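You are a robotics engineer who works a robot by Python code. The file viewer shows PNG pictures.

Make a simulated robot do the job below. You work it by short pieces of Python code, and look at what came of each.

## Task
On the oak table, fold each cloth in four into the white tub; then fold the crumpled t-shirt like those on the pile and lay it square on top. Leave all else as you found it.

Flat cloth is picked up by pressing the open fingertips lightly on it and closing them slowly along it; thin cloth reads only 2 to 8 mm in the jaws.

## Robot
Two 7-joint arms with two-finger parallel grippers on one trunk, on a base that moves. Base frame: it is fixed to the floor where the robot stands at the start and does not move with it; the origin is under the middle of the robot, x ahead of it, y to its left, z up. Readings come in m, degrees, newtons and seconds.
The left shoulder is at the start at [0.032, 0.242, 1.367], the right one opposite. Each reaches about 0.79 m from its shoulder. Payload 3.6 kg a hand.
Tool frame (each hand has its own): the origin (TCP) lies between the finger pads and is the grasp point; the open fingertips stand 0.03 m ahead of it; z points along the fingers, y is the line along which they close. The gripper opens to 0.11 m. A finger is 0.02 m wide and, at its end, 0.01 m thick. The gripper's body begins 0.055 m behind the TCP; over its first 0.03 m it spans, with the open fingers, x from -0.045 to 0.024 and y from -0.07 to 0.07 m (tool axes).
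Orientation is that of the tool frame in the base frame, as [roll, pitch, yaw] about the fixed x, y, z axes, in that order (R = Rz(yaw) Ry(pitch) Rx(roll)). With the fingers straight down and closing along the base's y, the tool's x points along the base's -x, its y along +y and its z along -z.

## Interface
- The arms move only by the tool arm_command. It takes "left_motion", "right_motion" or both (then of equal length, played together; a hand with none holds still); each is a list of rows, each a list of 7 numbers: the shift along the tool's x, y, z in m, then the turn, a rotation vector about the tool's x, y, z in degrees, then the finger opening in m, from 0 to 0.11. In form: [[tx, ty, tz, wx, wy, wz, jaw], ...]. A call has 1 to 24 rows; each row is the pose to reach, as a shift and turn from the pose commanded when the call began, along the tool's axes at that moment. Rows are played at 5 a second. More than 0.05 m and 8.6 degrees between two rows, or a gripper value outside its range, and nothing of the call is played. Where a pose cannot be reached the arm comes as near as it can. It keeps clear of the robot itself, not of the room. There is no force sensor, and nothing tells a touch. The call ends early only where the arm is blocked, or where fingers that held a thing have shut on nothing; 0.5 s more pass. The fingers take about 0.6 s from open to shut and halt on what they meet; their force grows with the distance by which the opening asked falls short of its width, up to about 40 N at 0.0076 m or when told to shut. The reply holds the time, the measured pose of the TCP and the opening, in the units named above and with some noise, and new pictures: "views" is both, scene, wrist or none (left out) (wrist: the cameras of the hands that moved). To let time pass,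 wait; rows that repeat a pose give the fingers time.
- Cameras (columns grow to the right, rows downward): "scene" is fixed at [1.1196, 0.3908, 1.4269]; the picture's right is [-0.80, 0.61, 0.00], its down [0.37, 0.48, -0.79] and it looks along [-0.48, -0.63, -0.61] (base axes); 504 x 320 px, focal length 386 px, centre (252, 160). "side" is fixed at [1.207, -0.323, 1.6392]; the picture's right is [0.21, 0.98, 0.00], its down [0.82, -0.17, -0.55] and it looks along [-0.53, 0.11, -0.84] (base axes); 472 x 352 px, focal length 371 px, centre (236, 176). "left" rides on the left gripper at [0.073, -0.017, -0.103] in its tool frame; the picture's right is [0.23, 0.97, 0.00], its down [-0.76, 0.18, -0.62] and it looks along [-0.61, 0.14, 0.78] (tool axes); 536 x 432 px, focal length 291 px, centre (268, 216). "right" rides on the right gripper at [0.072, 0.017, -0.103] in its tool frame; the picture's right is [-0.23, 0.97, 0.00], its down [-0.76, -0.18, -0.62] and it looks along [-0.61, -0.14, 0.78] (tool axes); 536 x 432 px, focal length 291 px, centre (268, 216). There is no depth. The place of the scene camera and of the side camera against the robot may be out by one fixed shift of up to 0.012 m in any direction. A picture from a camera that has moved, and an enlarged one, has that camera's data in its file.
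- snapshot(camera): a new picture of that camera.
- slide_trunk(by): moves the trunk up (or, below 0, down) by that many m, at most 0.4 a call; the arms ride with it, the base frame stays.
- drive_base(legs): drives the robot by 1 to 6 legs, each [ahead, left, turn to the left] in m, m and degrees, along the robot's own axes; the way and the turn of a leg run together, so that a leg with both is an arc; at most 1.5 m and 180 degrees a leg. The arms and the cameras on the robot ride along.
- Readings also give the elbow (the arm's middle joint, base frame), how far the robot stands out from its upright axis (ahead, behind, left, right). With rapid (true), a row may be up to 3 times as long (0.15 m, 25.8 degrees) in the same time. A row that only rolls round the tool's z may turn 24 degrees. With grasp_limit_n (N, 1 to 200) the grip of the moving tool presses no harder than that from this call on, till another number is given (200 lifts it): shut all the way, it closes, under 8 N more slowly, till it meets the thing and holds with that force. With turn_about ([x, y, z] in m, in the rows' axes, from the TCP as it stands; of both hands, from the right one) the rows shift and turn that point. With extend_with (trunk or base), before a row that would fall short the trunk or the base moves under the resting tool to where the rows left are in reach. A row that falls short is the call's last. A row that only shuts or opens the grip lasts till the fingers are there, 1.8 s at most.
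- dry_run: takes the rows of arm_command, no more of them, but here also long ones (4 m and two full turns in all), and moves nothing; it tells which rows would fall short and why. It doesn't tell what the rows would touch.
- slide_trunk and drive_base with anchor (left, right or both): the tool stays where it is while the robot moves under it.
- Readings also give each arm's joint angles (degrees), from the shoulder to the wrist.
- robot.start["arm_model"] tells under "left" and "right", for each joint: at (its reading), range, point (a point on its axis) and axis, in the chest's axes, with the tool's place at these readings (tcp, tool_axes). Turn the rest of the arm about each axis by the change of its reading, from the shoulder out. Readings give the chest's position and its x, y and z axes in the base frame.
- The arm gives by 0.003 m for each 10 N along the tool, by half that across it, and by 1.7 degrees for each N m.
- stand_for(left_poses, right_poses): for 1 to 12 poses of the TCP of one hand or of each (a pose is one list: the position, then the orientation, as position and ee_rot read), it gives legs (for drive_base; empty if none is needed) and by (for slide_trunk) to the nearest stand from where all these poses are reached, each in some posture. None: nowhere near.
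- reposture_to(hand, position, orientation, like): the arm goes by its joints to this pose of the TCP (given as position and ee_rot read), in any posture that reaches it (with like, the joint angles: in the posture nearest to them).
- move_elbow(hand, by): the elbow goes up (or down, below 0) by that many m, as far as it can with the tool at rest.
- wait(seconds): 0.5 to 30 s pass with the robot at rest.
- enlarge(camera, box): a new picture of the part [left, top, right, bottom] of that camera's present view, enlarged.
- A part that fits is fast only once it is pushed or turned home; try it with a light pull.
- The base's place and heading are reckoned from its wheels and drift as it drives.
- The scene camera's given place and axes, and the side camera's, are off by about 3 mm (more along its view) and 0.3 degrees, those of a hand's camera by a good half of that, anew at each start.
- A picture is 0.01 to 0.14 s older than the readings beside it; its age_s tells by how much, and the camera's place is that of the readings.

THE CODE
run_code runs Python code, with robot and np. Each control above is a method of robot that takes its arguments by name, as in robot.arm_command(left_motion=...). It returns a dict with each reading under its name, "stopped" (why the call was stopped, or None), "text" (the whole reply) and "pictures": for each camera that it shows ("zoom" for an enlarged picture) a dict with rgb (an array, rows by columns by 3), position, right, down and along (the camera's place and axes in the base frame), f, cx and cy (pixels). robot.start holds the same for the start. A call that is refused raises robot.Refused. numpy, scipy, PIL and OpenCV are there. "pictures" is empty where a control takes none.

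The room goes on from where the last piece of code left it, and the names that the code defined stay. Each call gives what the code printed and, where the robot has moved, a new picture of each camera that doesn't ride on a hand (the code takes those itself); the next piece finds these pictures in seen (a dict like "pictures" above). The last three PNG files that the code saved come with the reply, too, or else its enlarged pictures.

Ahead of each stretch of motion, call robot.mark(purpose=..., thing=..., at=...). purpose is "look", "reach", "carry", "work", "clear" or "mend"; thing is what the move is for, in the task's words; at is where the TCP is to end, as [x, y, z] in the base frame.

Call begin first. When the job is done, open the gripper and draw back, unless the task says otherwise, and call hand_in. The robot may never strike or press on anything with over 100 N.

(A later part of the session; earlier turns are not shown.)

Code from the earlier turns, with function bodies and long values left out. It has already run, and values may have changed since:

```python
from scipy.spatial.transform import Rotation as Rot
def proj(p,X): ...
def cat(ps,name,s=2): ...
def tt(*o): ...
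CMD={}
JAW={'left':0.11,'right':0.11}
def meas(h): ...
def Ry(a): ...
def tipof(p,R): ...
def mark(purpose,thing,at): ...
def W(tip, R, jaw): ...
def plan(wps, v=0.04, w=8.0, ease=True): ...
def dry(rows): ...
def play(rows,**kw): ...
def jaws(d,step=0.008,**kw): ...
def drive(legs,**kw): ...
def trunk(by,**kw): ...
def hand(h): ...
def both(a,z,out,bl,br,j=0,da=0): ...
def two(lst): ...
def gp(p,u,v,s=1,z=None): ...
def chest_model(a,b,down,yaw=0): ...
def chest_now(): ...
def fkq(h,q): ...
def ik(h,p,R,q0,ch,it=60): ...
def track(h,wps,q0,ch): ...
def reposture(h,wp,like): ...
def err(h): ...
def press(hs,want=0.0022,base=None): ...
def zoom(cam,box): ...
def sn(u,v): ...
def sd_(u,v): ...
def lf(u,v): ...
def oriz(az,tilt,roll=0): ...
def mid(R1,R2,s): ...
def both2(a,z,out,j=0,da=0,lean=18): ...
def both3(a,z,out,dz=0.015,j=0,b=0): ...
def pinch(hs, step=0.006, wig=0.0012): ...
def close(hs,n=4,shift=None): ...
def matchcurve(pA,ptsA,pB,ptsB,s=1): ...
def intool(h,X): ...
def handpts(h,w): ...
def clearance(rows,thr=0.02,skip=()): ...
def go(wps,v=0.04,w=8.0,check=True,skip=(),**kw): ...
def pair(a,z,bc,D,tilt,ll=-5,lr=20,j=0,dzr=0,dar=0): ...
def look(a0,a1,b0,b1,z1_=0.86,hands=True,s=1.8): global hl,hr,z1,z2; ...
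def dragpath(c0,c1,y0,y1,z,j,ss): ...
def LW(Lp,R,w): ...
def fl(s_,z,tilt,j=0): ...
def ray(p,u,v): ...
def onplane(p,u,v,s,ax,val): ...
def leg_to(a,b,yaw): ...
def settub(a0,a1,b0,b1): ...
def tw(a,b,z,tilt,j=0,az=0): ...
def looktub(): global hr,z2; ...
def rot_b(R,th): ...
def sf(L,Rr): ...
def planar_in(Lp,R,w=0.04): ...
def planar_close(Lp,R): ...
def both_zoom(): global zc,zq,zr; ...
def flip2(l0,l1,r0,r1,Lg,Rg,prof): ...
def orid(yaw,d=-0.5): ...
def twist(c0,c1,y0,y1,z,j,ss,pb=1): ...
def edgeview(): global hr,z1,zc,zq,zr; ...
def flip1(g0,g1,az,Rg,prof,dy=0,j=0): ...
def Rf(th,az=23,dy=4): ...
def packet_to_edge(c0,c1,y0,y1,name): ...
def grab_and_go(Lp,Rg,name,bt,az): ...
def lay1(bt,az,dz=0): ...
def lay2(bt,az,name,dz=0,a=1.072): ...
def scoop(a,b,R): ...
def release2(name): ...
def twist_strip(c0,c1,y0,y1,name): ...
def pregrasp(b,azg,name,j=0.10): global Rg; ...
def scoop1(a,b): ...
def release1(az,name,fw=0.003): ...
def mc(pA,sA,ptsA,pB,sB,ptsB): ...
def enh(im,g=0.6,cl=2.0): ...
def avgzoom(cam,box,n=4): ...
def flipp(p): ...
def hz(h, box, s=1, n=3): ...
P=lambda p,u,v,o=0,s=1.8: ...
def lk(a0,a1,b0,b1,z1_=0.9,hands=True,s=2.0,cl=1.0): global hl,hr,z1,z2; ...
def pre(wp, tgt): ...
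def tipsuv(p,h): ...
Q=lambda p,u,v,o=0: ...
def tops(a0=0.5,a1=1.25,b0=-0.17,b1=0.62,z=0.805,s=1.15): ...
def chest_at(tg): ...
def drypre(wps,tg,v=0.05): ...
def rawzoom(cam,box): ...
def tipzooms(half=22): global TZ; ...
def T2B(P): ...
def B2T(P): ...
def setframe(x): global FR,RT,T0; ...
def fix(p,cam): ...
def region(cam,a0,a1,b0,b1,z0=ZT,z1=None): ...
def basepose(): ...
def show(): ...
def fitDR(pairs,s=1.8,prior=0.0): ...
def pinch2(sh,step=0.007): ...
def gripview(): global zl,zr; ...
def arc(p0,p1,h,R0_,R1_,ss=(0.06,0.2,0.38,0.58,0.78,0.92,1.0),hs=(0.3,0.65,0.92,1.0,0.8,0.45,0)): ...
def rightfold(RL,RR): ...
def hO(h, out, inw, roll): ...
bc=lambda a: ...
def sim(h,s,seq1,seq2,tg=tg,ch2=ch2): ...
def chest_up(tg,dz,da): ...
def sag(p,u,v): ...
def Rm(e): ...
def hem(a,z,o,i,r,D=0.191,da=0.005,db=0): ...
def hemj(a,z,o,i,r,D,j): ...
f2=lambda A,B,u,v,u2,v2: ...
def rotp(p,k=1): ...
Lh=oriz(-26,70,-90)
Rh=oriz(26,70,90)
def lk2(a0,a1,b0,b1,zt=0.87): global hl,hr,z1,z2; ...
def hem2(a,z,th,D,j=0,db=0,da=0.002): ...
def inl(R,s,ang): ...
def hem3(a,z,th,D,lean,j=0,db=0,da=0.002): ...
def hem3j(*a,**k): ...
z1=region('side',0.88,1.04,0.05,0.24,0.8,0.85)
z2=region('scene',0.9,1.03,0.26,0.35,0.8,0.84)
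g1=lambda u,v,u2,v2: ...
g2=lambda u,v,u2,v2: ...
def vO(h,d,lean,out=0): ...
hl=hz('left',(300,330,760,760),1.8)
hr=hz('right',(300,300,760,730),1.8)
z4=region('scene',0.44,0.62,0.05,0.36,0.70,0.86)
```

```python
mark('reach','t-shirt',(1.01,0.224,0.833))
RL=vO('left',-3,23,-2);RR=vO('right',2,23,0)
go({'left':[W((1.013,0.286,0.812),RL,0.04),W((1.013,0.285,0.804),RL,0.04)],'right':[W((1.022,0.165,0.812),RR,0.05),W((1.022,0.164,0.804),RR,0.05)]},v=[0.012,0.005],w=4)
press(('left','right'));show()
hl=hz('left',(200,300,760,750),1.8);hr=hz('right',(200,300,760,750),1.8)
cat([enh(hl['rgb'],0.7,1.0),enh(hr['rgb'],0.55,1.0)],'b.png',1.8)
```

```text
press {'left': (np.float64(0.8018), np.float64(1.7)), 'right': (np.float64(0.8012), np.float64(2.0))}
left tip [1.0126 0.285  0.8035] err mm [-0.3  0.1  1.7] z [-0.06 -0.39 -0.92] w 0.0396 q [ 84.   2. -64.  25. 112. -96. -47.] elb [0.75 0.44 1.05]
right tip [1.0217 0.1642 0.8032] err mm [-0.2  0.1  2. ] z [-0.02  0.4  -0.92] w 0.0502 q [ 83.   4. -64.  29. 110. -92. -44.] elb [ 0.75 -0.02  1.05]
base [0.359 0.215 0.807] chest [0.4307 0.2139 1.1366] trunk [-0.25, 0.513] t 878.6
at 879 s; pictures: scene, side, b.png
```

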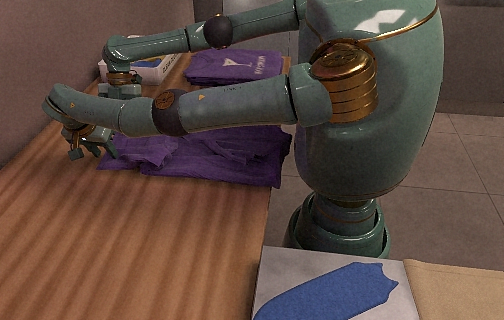

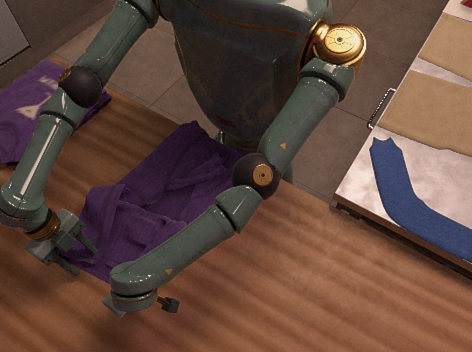

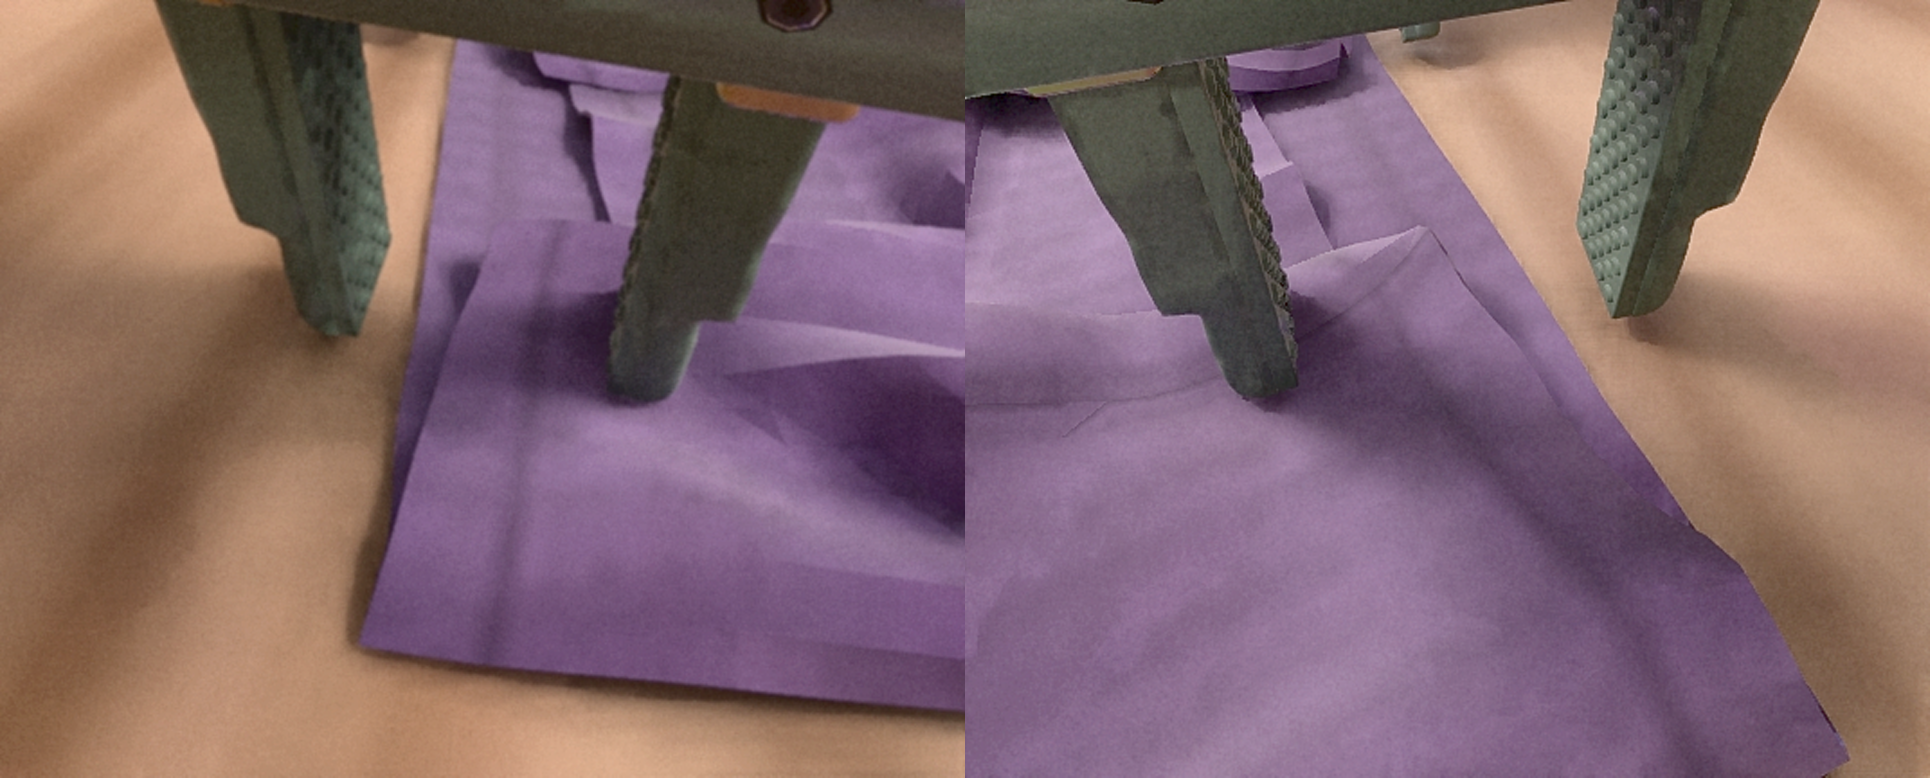

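```python
mark('work','t-shirt',(1.003,0.224,0.833))
RR=vO('right',2,23,-3.5)
rows=plan({'left':[W((1.012,0.285,0.8014),RL,0.036)],'right':[W((1.019,0.164,0.8002),RR,0.044)]},0.01,4)
print(dry(rows)[:200]);play(rows);show()
pinch2({'left':(-0.010,0,0),'right':(-0.014,0,0.0005)},0.005)
show()
hl=hz('left',(200,300,760,750),1.8);hr=hz('right',(200,300,760,750),1.8)
cat([enh(hl['rgb'],0.7,1.0),enh(hr['rgb'],0.55,1.0)],'b.png',1.8)
z3=region('side',0.9,1.08,0.06,0.38,0.8,0.83)
cat([enh(z3['rgb'],0.55,1.5)],'a.png',2.4)
```

```text
every row is in reach
left tip [1.0121 0.2852 0.8035] err mm [0.2 0.3 2. ] z [-0.06 -0.39 -0.92] w 0.0356 q [ 83.   2. -63.  25. 112. -96. -47.] elb [0.75 0.44 1.05]
right tip [1.0185 0.1637 0.8021] err mm [-0.6 -0.2  2. ] z [-0.07  0.39 -0.92] w 0.0439 q [ 85.  -4. -54.  12. 103. -96. -50.] elb [0.75 0.03 1.06]
base [0.359 0.215 0.807] chest [0.4305 0.214  1.1372] trunk [-0.25, 0.513] t 879.4
pinch {'left': 0.0026, 'right': 0.0036} 881.6
left tip [1.0025 0.2851 0.8042] err mm [0.4 0.2 2.7] z [-0.05 -0.4  -0.92] w 0.0026 q [ 81.   7. -64.  38. 111. -96. -41.] elb [0.74 0.47 1.04]
right tip [1.0057 0.1643 0.8035] err mm [0.7 0.2 2.8] z [-0.07  0.4  -0.92] w 0.0036 q [  79.    4.  -53.   34.  103. -101.  -38.] elb [ 0.75 -0.02  1.03]
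base [0.359 0.215 0.807] chest [0.4307 0.2139 1.1368] trunk [-0.25, 0.513] t 881.6
at 882 s; pictures: scene, side, b.png, a.png
```

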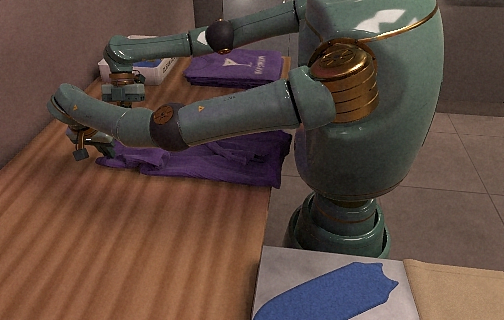

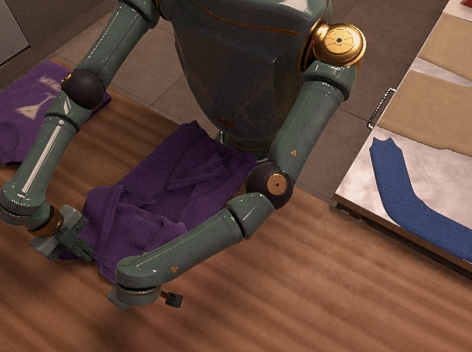

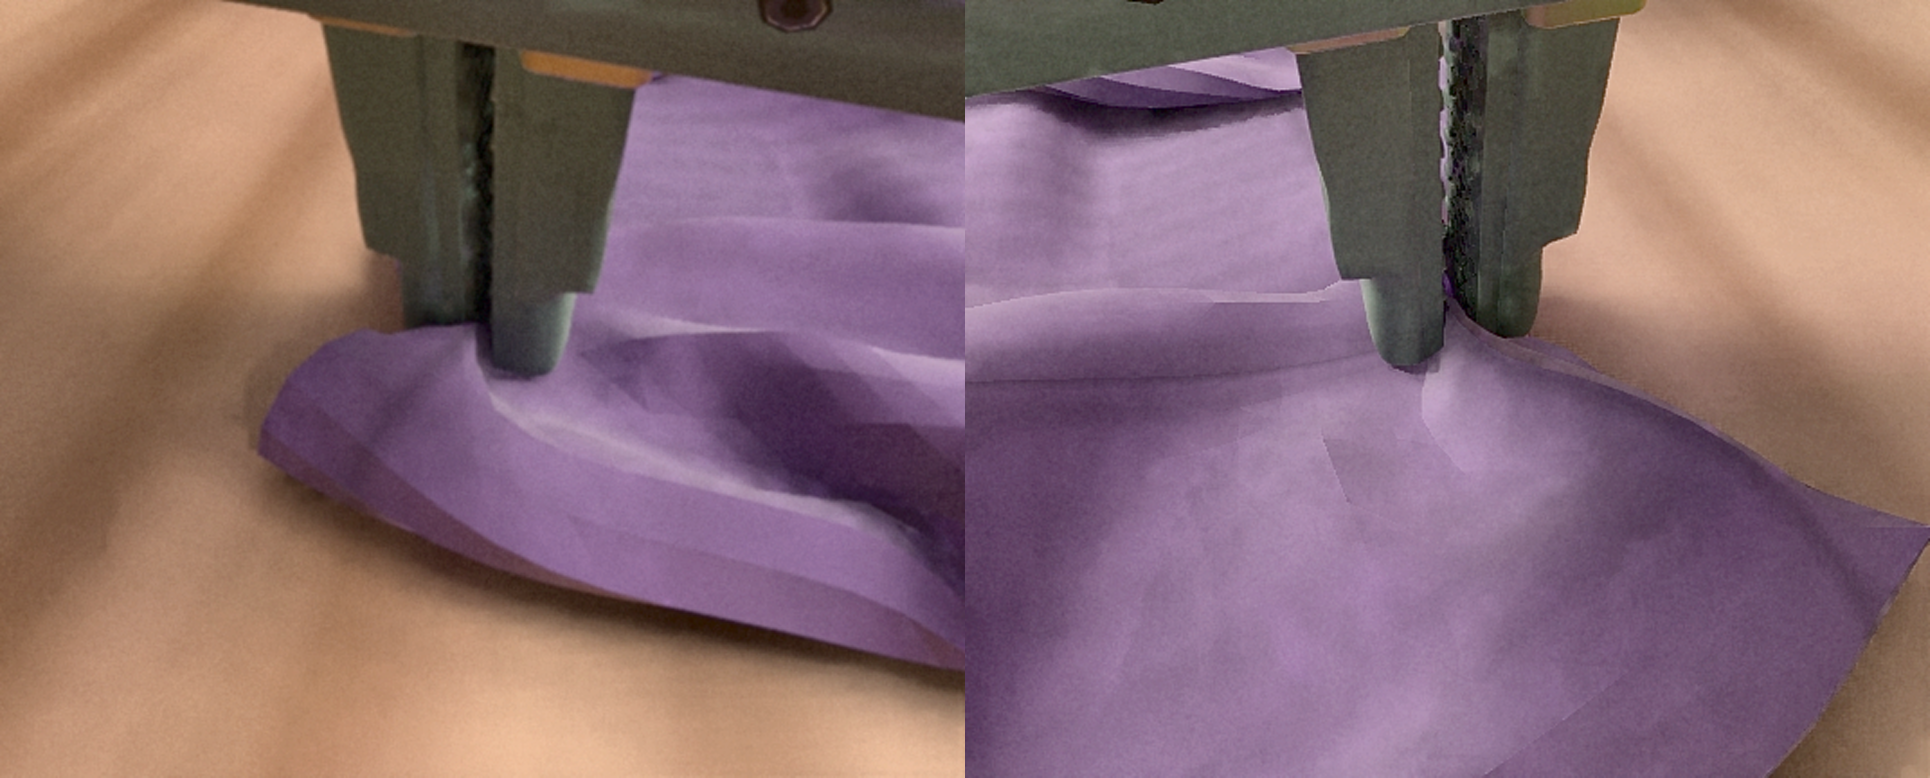

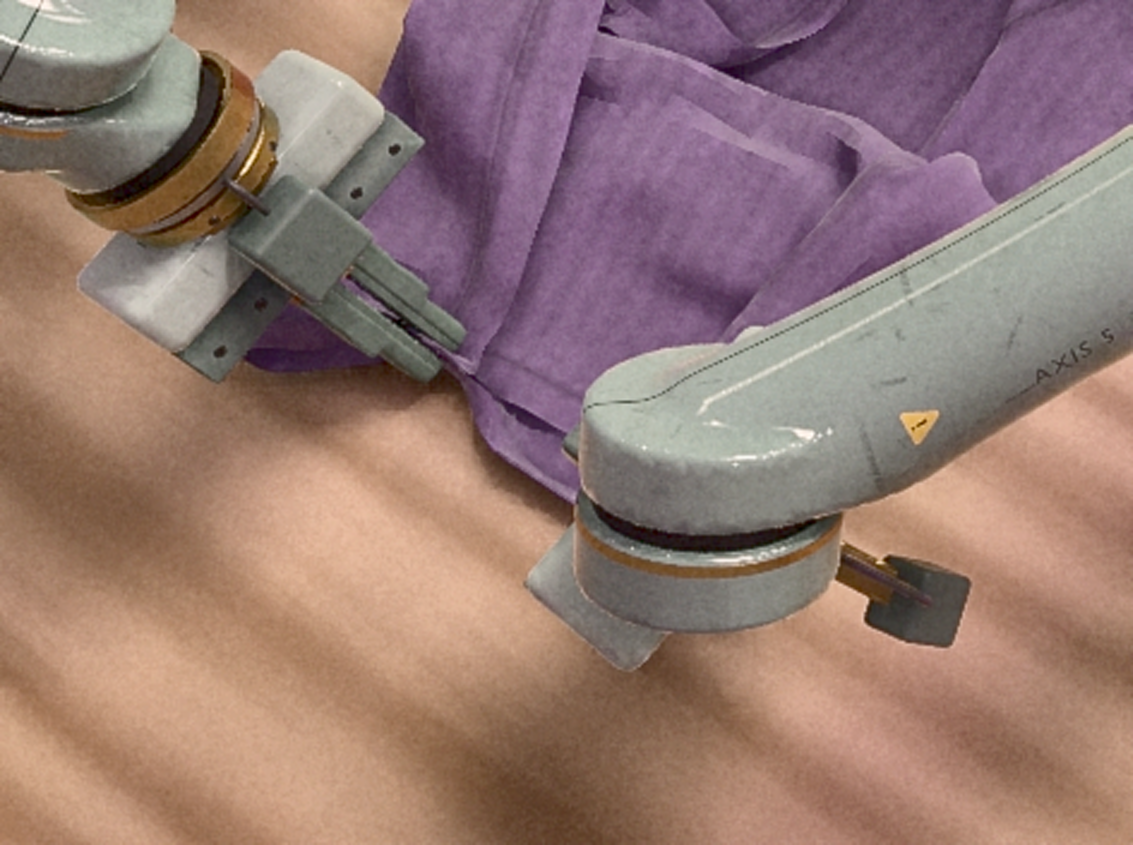

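```python
for h,Rr_ in (('left',Ry(68)@Lh),('right',Ry(68)@Rh)):
    print(h,np.round(np.degrees(Rot.from_matrix(Rr_@CMD[h][1].T).as_rotvec()),1))
def hv(a,z,out,D=0.122,bc_=0.223,da=0.0,dz=0.0,lean=24): return (W((a+da,bc_+D/2,z+dz),vO('left',0,lean,out),0),W((a-da,bc_-D/2,z-dz),vO('right',0,lean,out),0))
mark('work','t-shirt',(0.94,0.22,1.02))
wp=two([hv(1.003,0.815,2,bc_=0.2245,da=-0.001),hv(1.0,0.86,12,bc_=0.224,da=-0.001),hv(0.985,0.93,16),hv(0.945,0.99,16,bc_=0.221)])
go(wp,v=[0.012,0.02,0.025,0.025],w=5)
show();lk(0.7,1.05,0.03,0.4,1.0)
```

```text
left [-1.5 -5.7 -5.7]
right [ 1.6 -7.2  6.6]
left tip [0.9447 0.2818 0.9898] err mm [-0.3 -0.3 -0.1] z [ 0.25 -0.4  -0.88] w 0.0026 q [ 90.  30. -65.  94. 110. -97.  -4.] elb [0.73 0.59 1.09]
right tip [0.9441 0.16   0.9904] err mm [-0.9 -0.   0.4] z [ 0.25  0.41 -0.88] w 0.0036 q [  84.   28.  -57.   95.  108. -105.    1.] elb [ 0.74 -0.15  1.07]
base [0.359 0.215 0.807] chest [0.4309 0.2137 1.1373] trunk [-0.25, 0.513] t 884.5
at 885 s; pictures: scene, side, a.png, b.png
```

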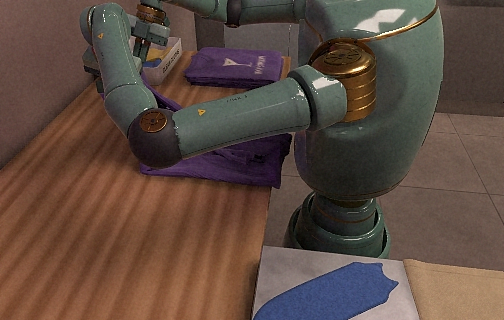

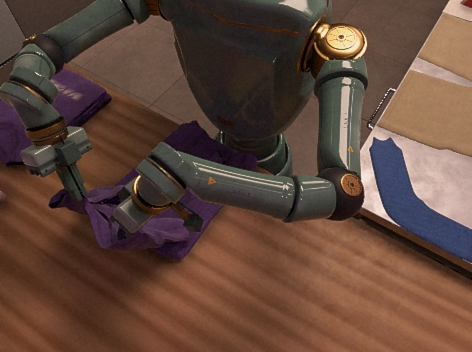

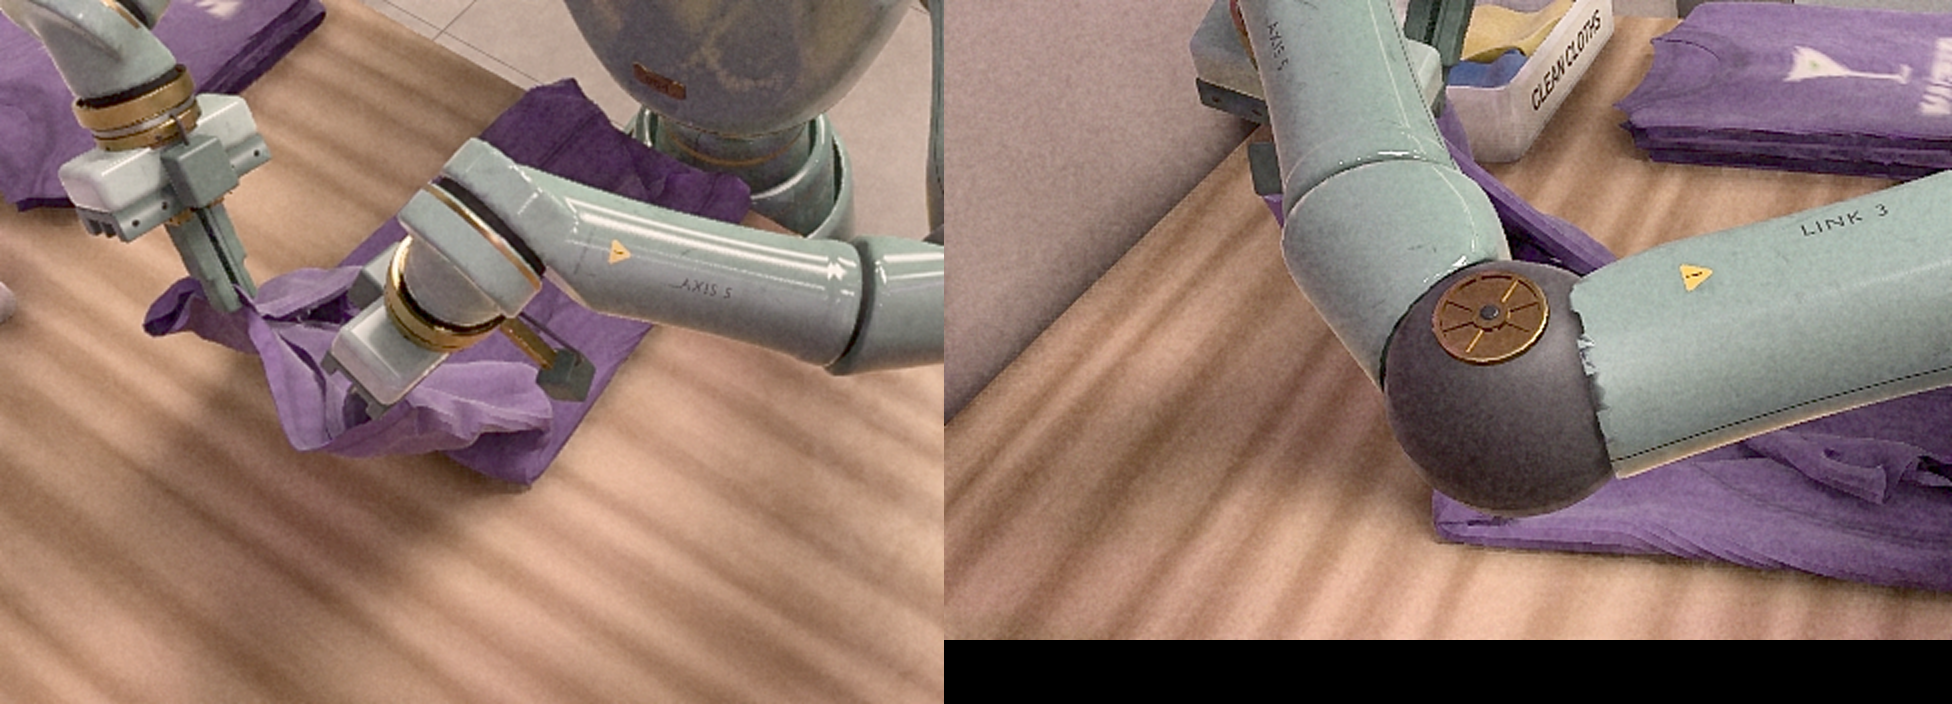

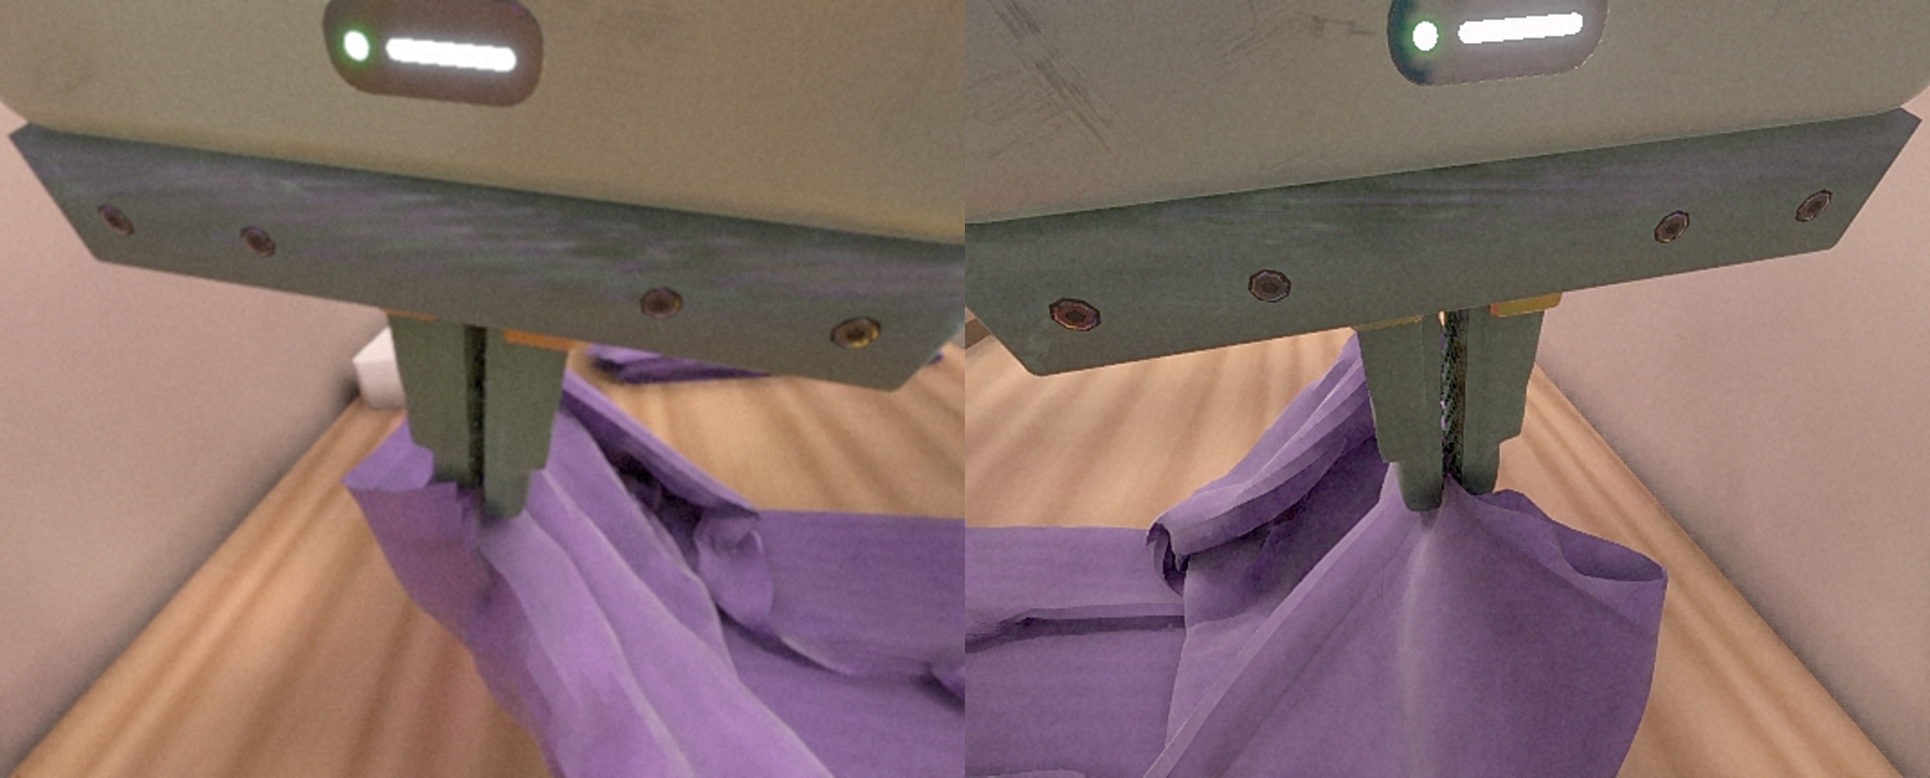

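```python
z3=region('side',0.86,1.0,0.1,0.36,0.88,1.0)
cat([enh(z3['rgb'],0.55,1.5)],'a.png',3)
hl=hz('left',(250,330,800,777),1.8);hr=hz('right',(100,300,750,777),1.8)
cat([enh(hl['rgb'],0.7,1.5),enh(hr['rgb'],0.55,1.5)],'b.png',1.8)
for h in ('left','right'): print(proj(z3,T2B(tipof(*meas(h))))*3)
```

```text
[799.4196 569.9227]
[462.206  341.7792]
at 885 s; pictures: a.png, b.png
```

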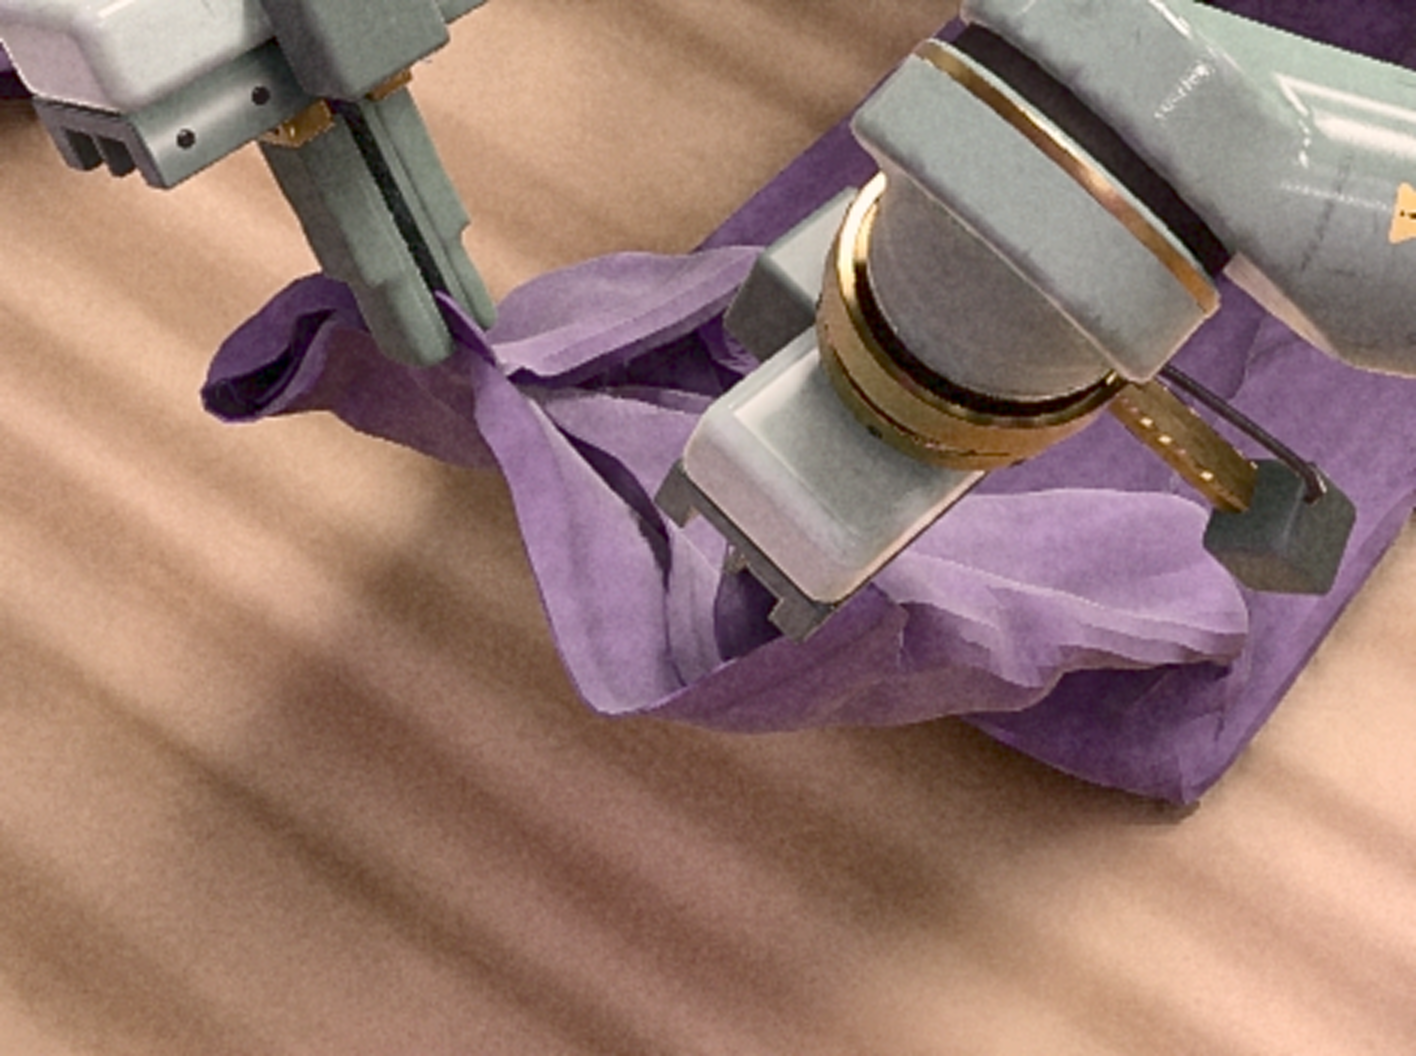

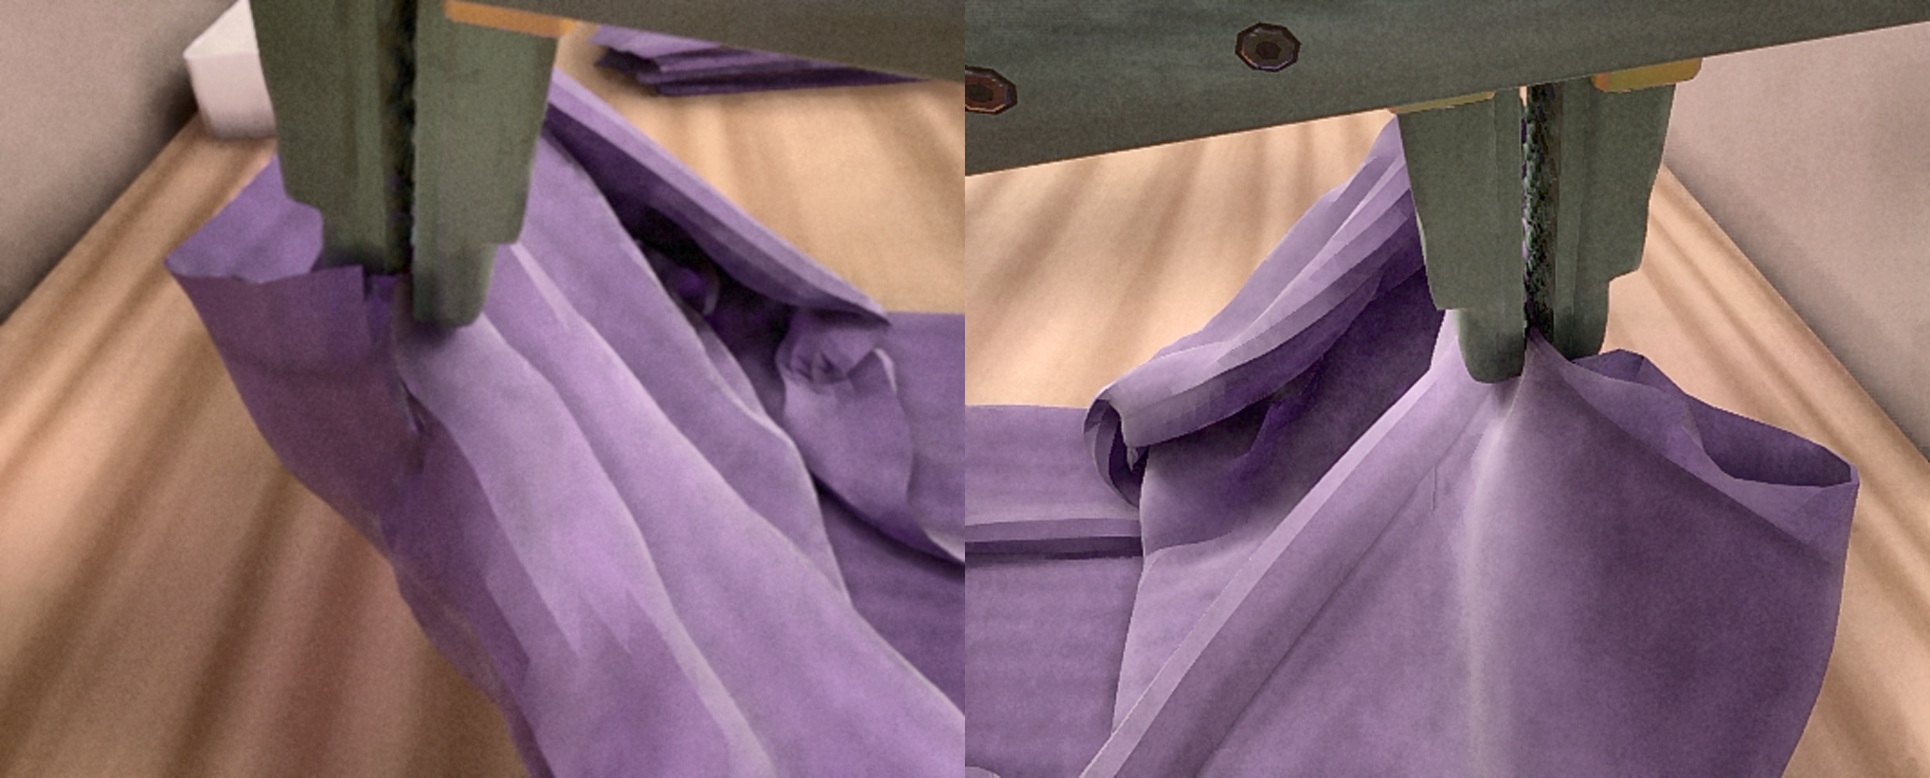

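```python
mark('work','t-shirt',(0.87,0.22,1.09))
wp=two([hv(0.915,1.03,14,D=0.128,bc_=0.222),hv(0.875,1.062,12,D=0.134,bc_=0.223)])
go(wp,v=[0.025,0.02],w=5)
show();lk(0.7,1.0,0.03,0.4,1.07)
```

```text
left tip [0.8751 0.2898 1.0621] err mm [-0.  -0.1  0.1] z [ 0.19 -0.41 -0.89] w 0.0026 q [ 101.   35.  -66.  105.  126. -104.   10.] elb [0.71 0.62 1.14]
right tip [0.8739 0.1561 1.062 ] err mm [-1.2  0.  -0. ] z [ 0.19  0.41 -0.89] w 0.0036 q [  96.   33.  -60.  106.  125. -111.   16.] elb [ 0.73 -0.17  1.12]
base [0.359 0.215 0.807] chest [0.4309 0.2137 1.1373] trunk [-0.25, 0.513] t 886.5
at 887 s; pictures: scene, side, a.png, b.png
```

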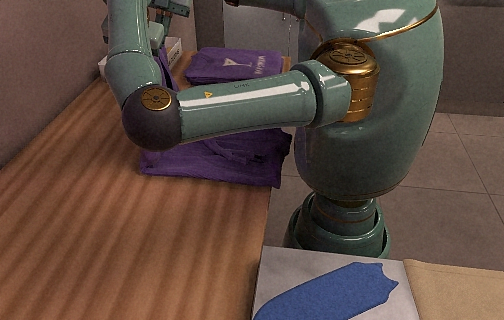

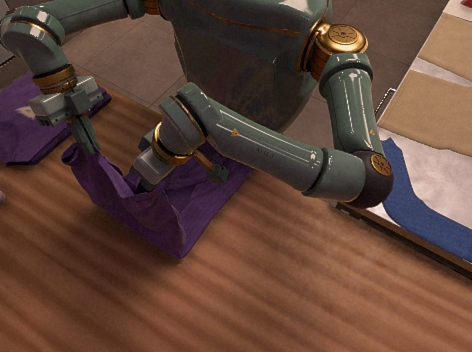

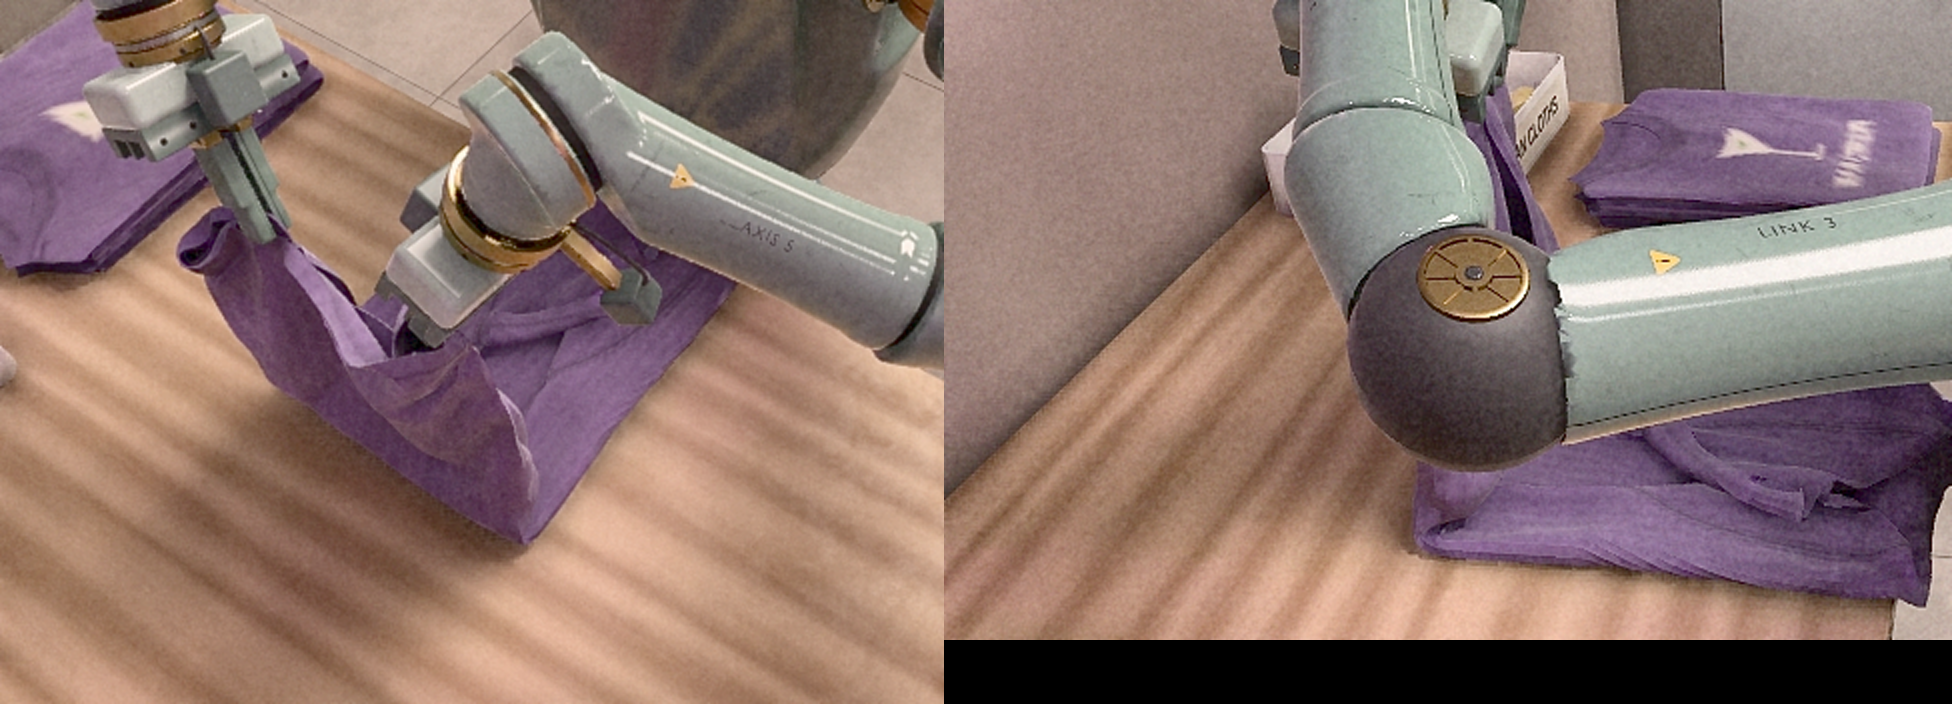

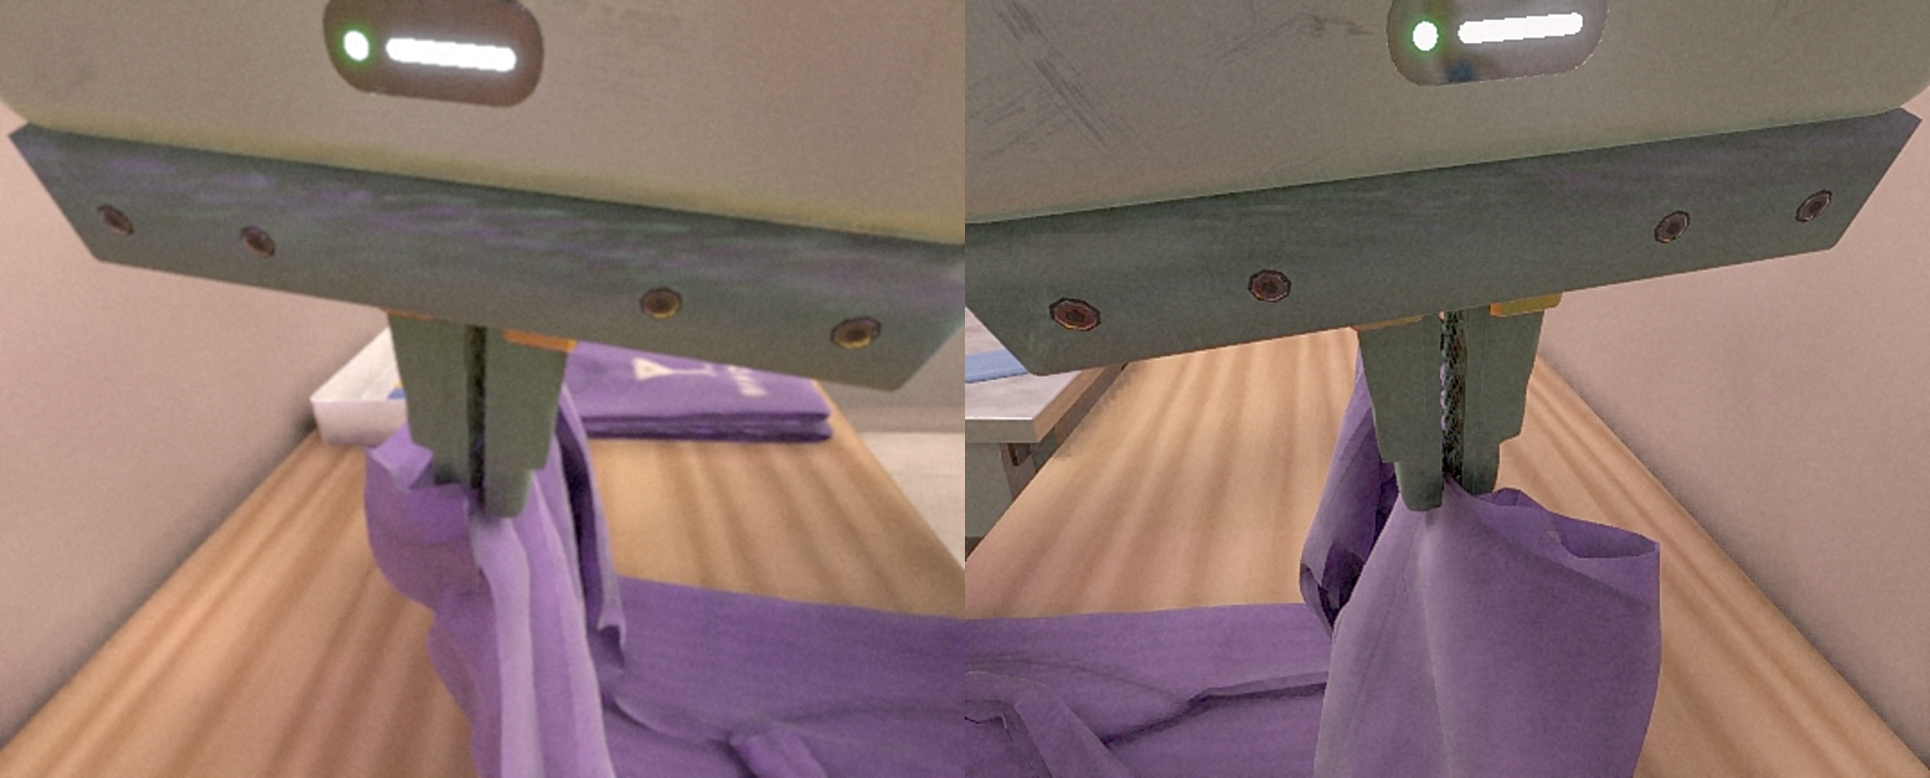

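```python
print('left foot',tt(P(z1,528,543,0,2),P(z2,1415,548,944,2)))
print('right foot?',gp(z1,270,383,2,0.82),gp(z1,270,383,2,0.85))
print('R hem corner',tt(P(z1,181,262,0,2),P(hr,1658,543,965)))
print('bulge apex',tt(P(z1,350,364,0,2),P(hl,368,450)))
z3=region('side',0.82,0.95,0.08,0.37,0.8,1.07)
z4=region('scene',0.8,1.0,-0.45,-0.15,0.8,0.84)
cat([enh(z3['rgb'],0.55,1.5)],'a.png',3)
z5=region('side',0.82,1.0,-0.45,-0.15,0.8,0.84)
cat([enh(z4['rgb'],0.55,1.5),enh(z5['rgb'],0.55,1.5)],'b.png',2)
```

```text
left foot (array([0.8966, 0.3465, 0.8099]), array([0.003, 0.003]))
right foot? [0.9043 0.0711 0.82  ] [0.9109 0.0912 0.85  ]
R hem corner (array([0.9235, 0.1214, 1.0637]), array([0.0021, 0.0021]))
bulge apex (array([0.9214, 0.2636, 1.0548]), array([0.0033, 0.0033]))
at 888 s; pictures: a.png, b.png
```

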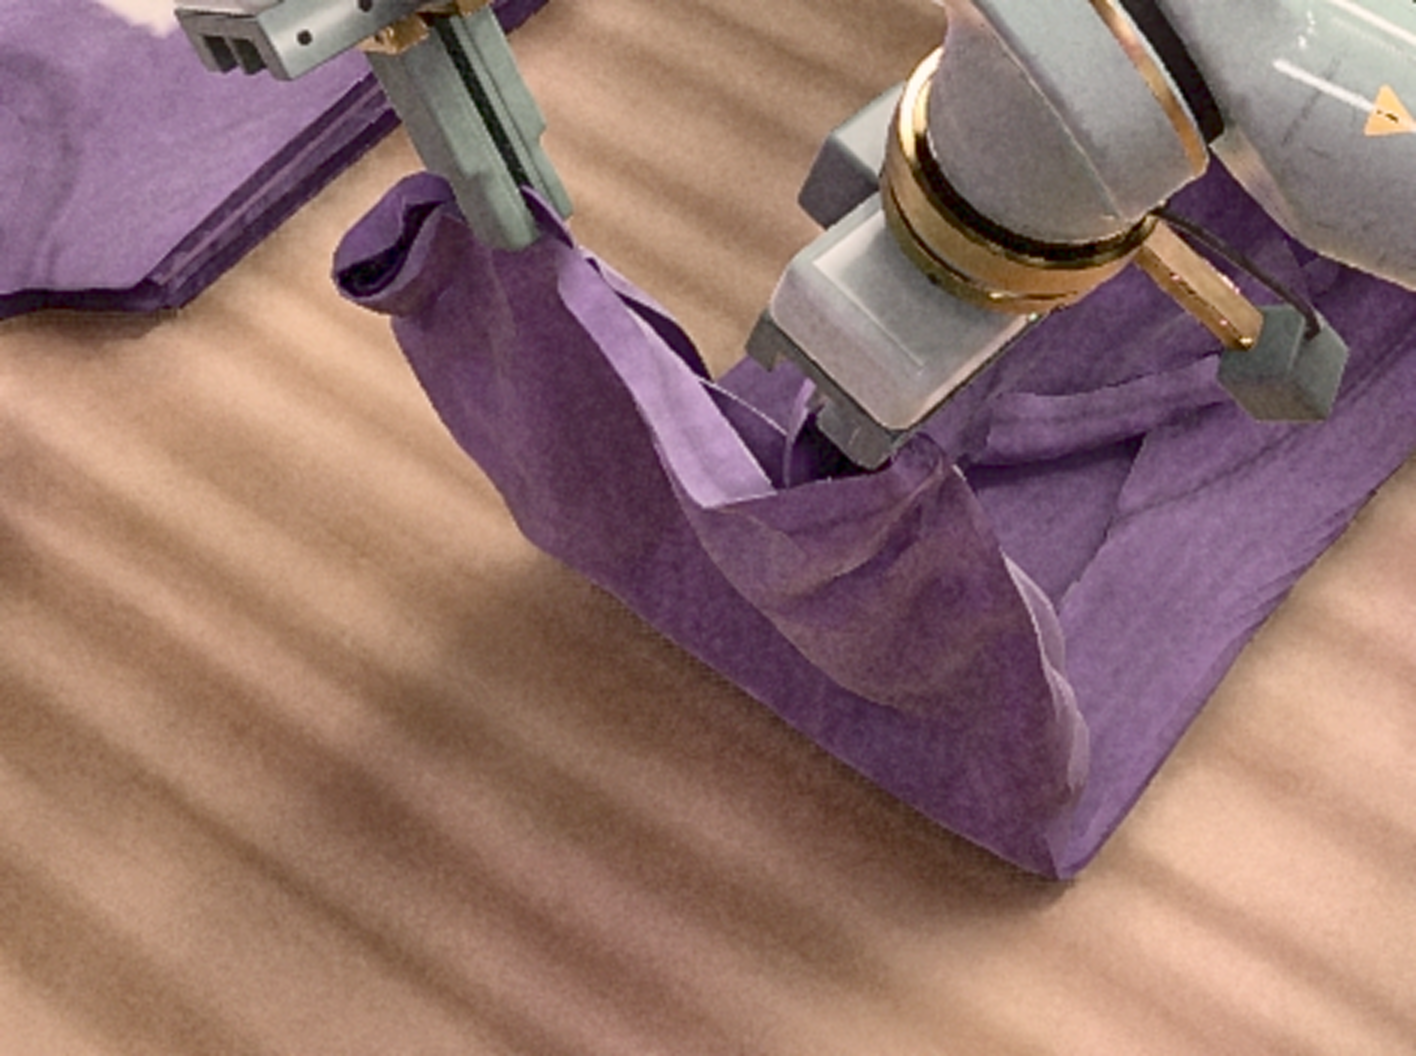

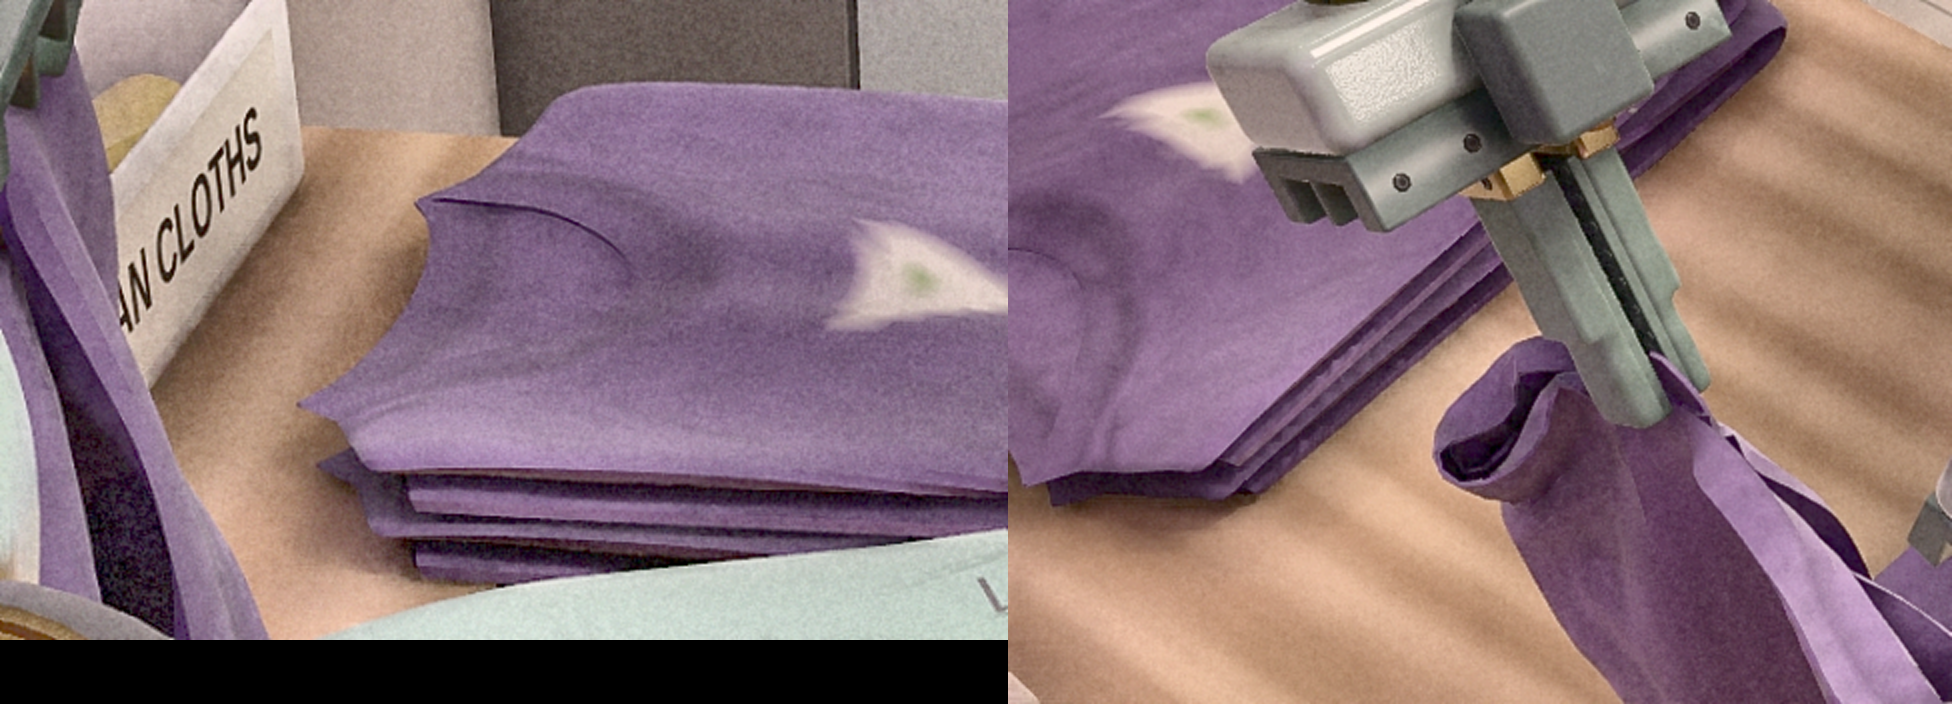

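```python
def hv(a,z,out,D=0.122,bc_=0.223,da=0.0,dz=0.0,lean=24,dl=0,dr=0,j=0): return (W((a+da,bc_+D/2,z+dz),vO('left',dl,lean,out),j),W((a-da,bc_-D/2,z-dz),vO('right',dr,lean,out),j))
mark('work','t-shirt',(0.845,0.22,1.125))
go(two([hv(0.852,1.097,14,D=0.138,bc_=0.221,dl=5,dr=-8)]),v=0.015,w=5)
drive([leg_to(0.218,0.213,0)],anchor='both');JAW['left']=JAW['right']=0
trunk(0.085,anchor='both');JAW['left']=JAW['right']=0
show();lk(0.55,0.95,0.03,0.4,1.1)
```

```text
left tip [0.8497 0.291  1.0963] err mm [0. 0. 0.] z [ 0.25 -0.41 -0.88] w 0.0026 q [ 91.  23. -65.  70. 113. -97. -14.] elb [0.58 0.55 1.2 ]
right tip [0.8501 0.1536 1.0961] err mm [0. 0. 0.] z [ 0.28  0.4  -0.87] w 0.0036 q [  87.   19.  -58.   71.  107. -102.   -7.] elb [ 0.58 -0.11  1.18]
base [0.216 0.209 0.007] chest [0.2602 0.2114 1.2224] trunk [-0.335, 0.428] t 894.1
at 895 s; pictures: scene, side, a.png, b.png
```

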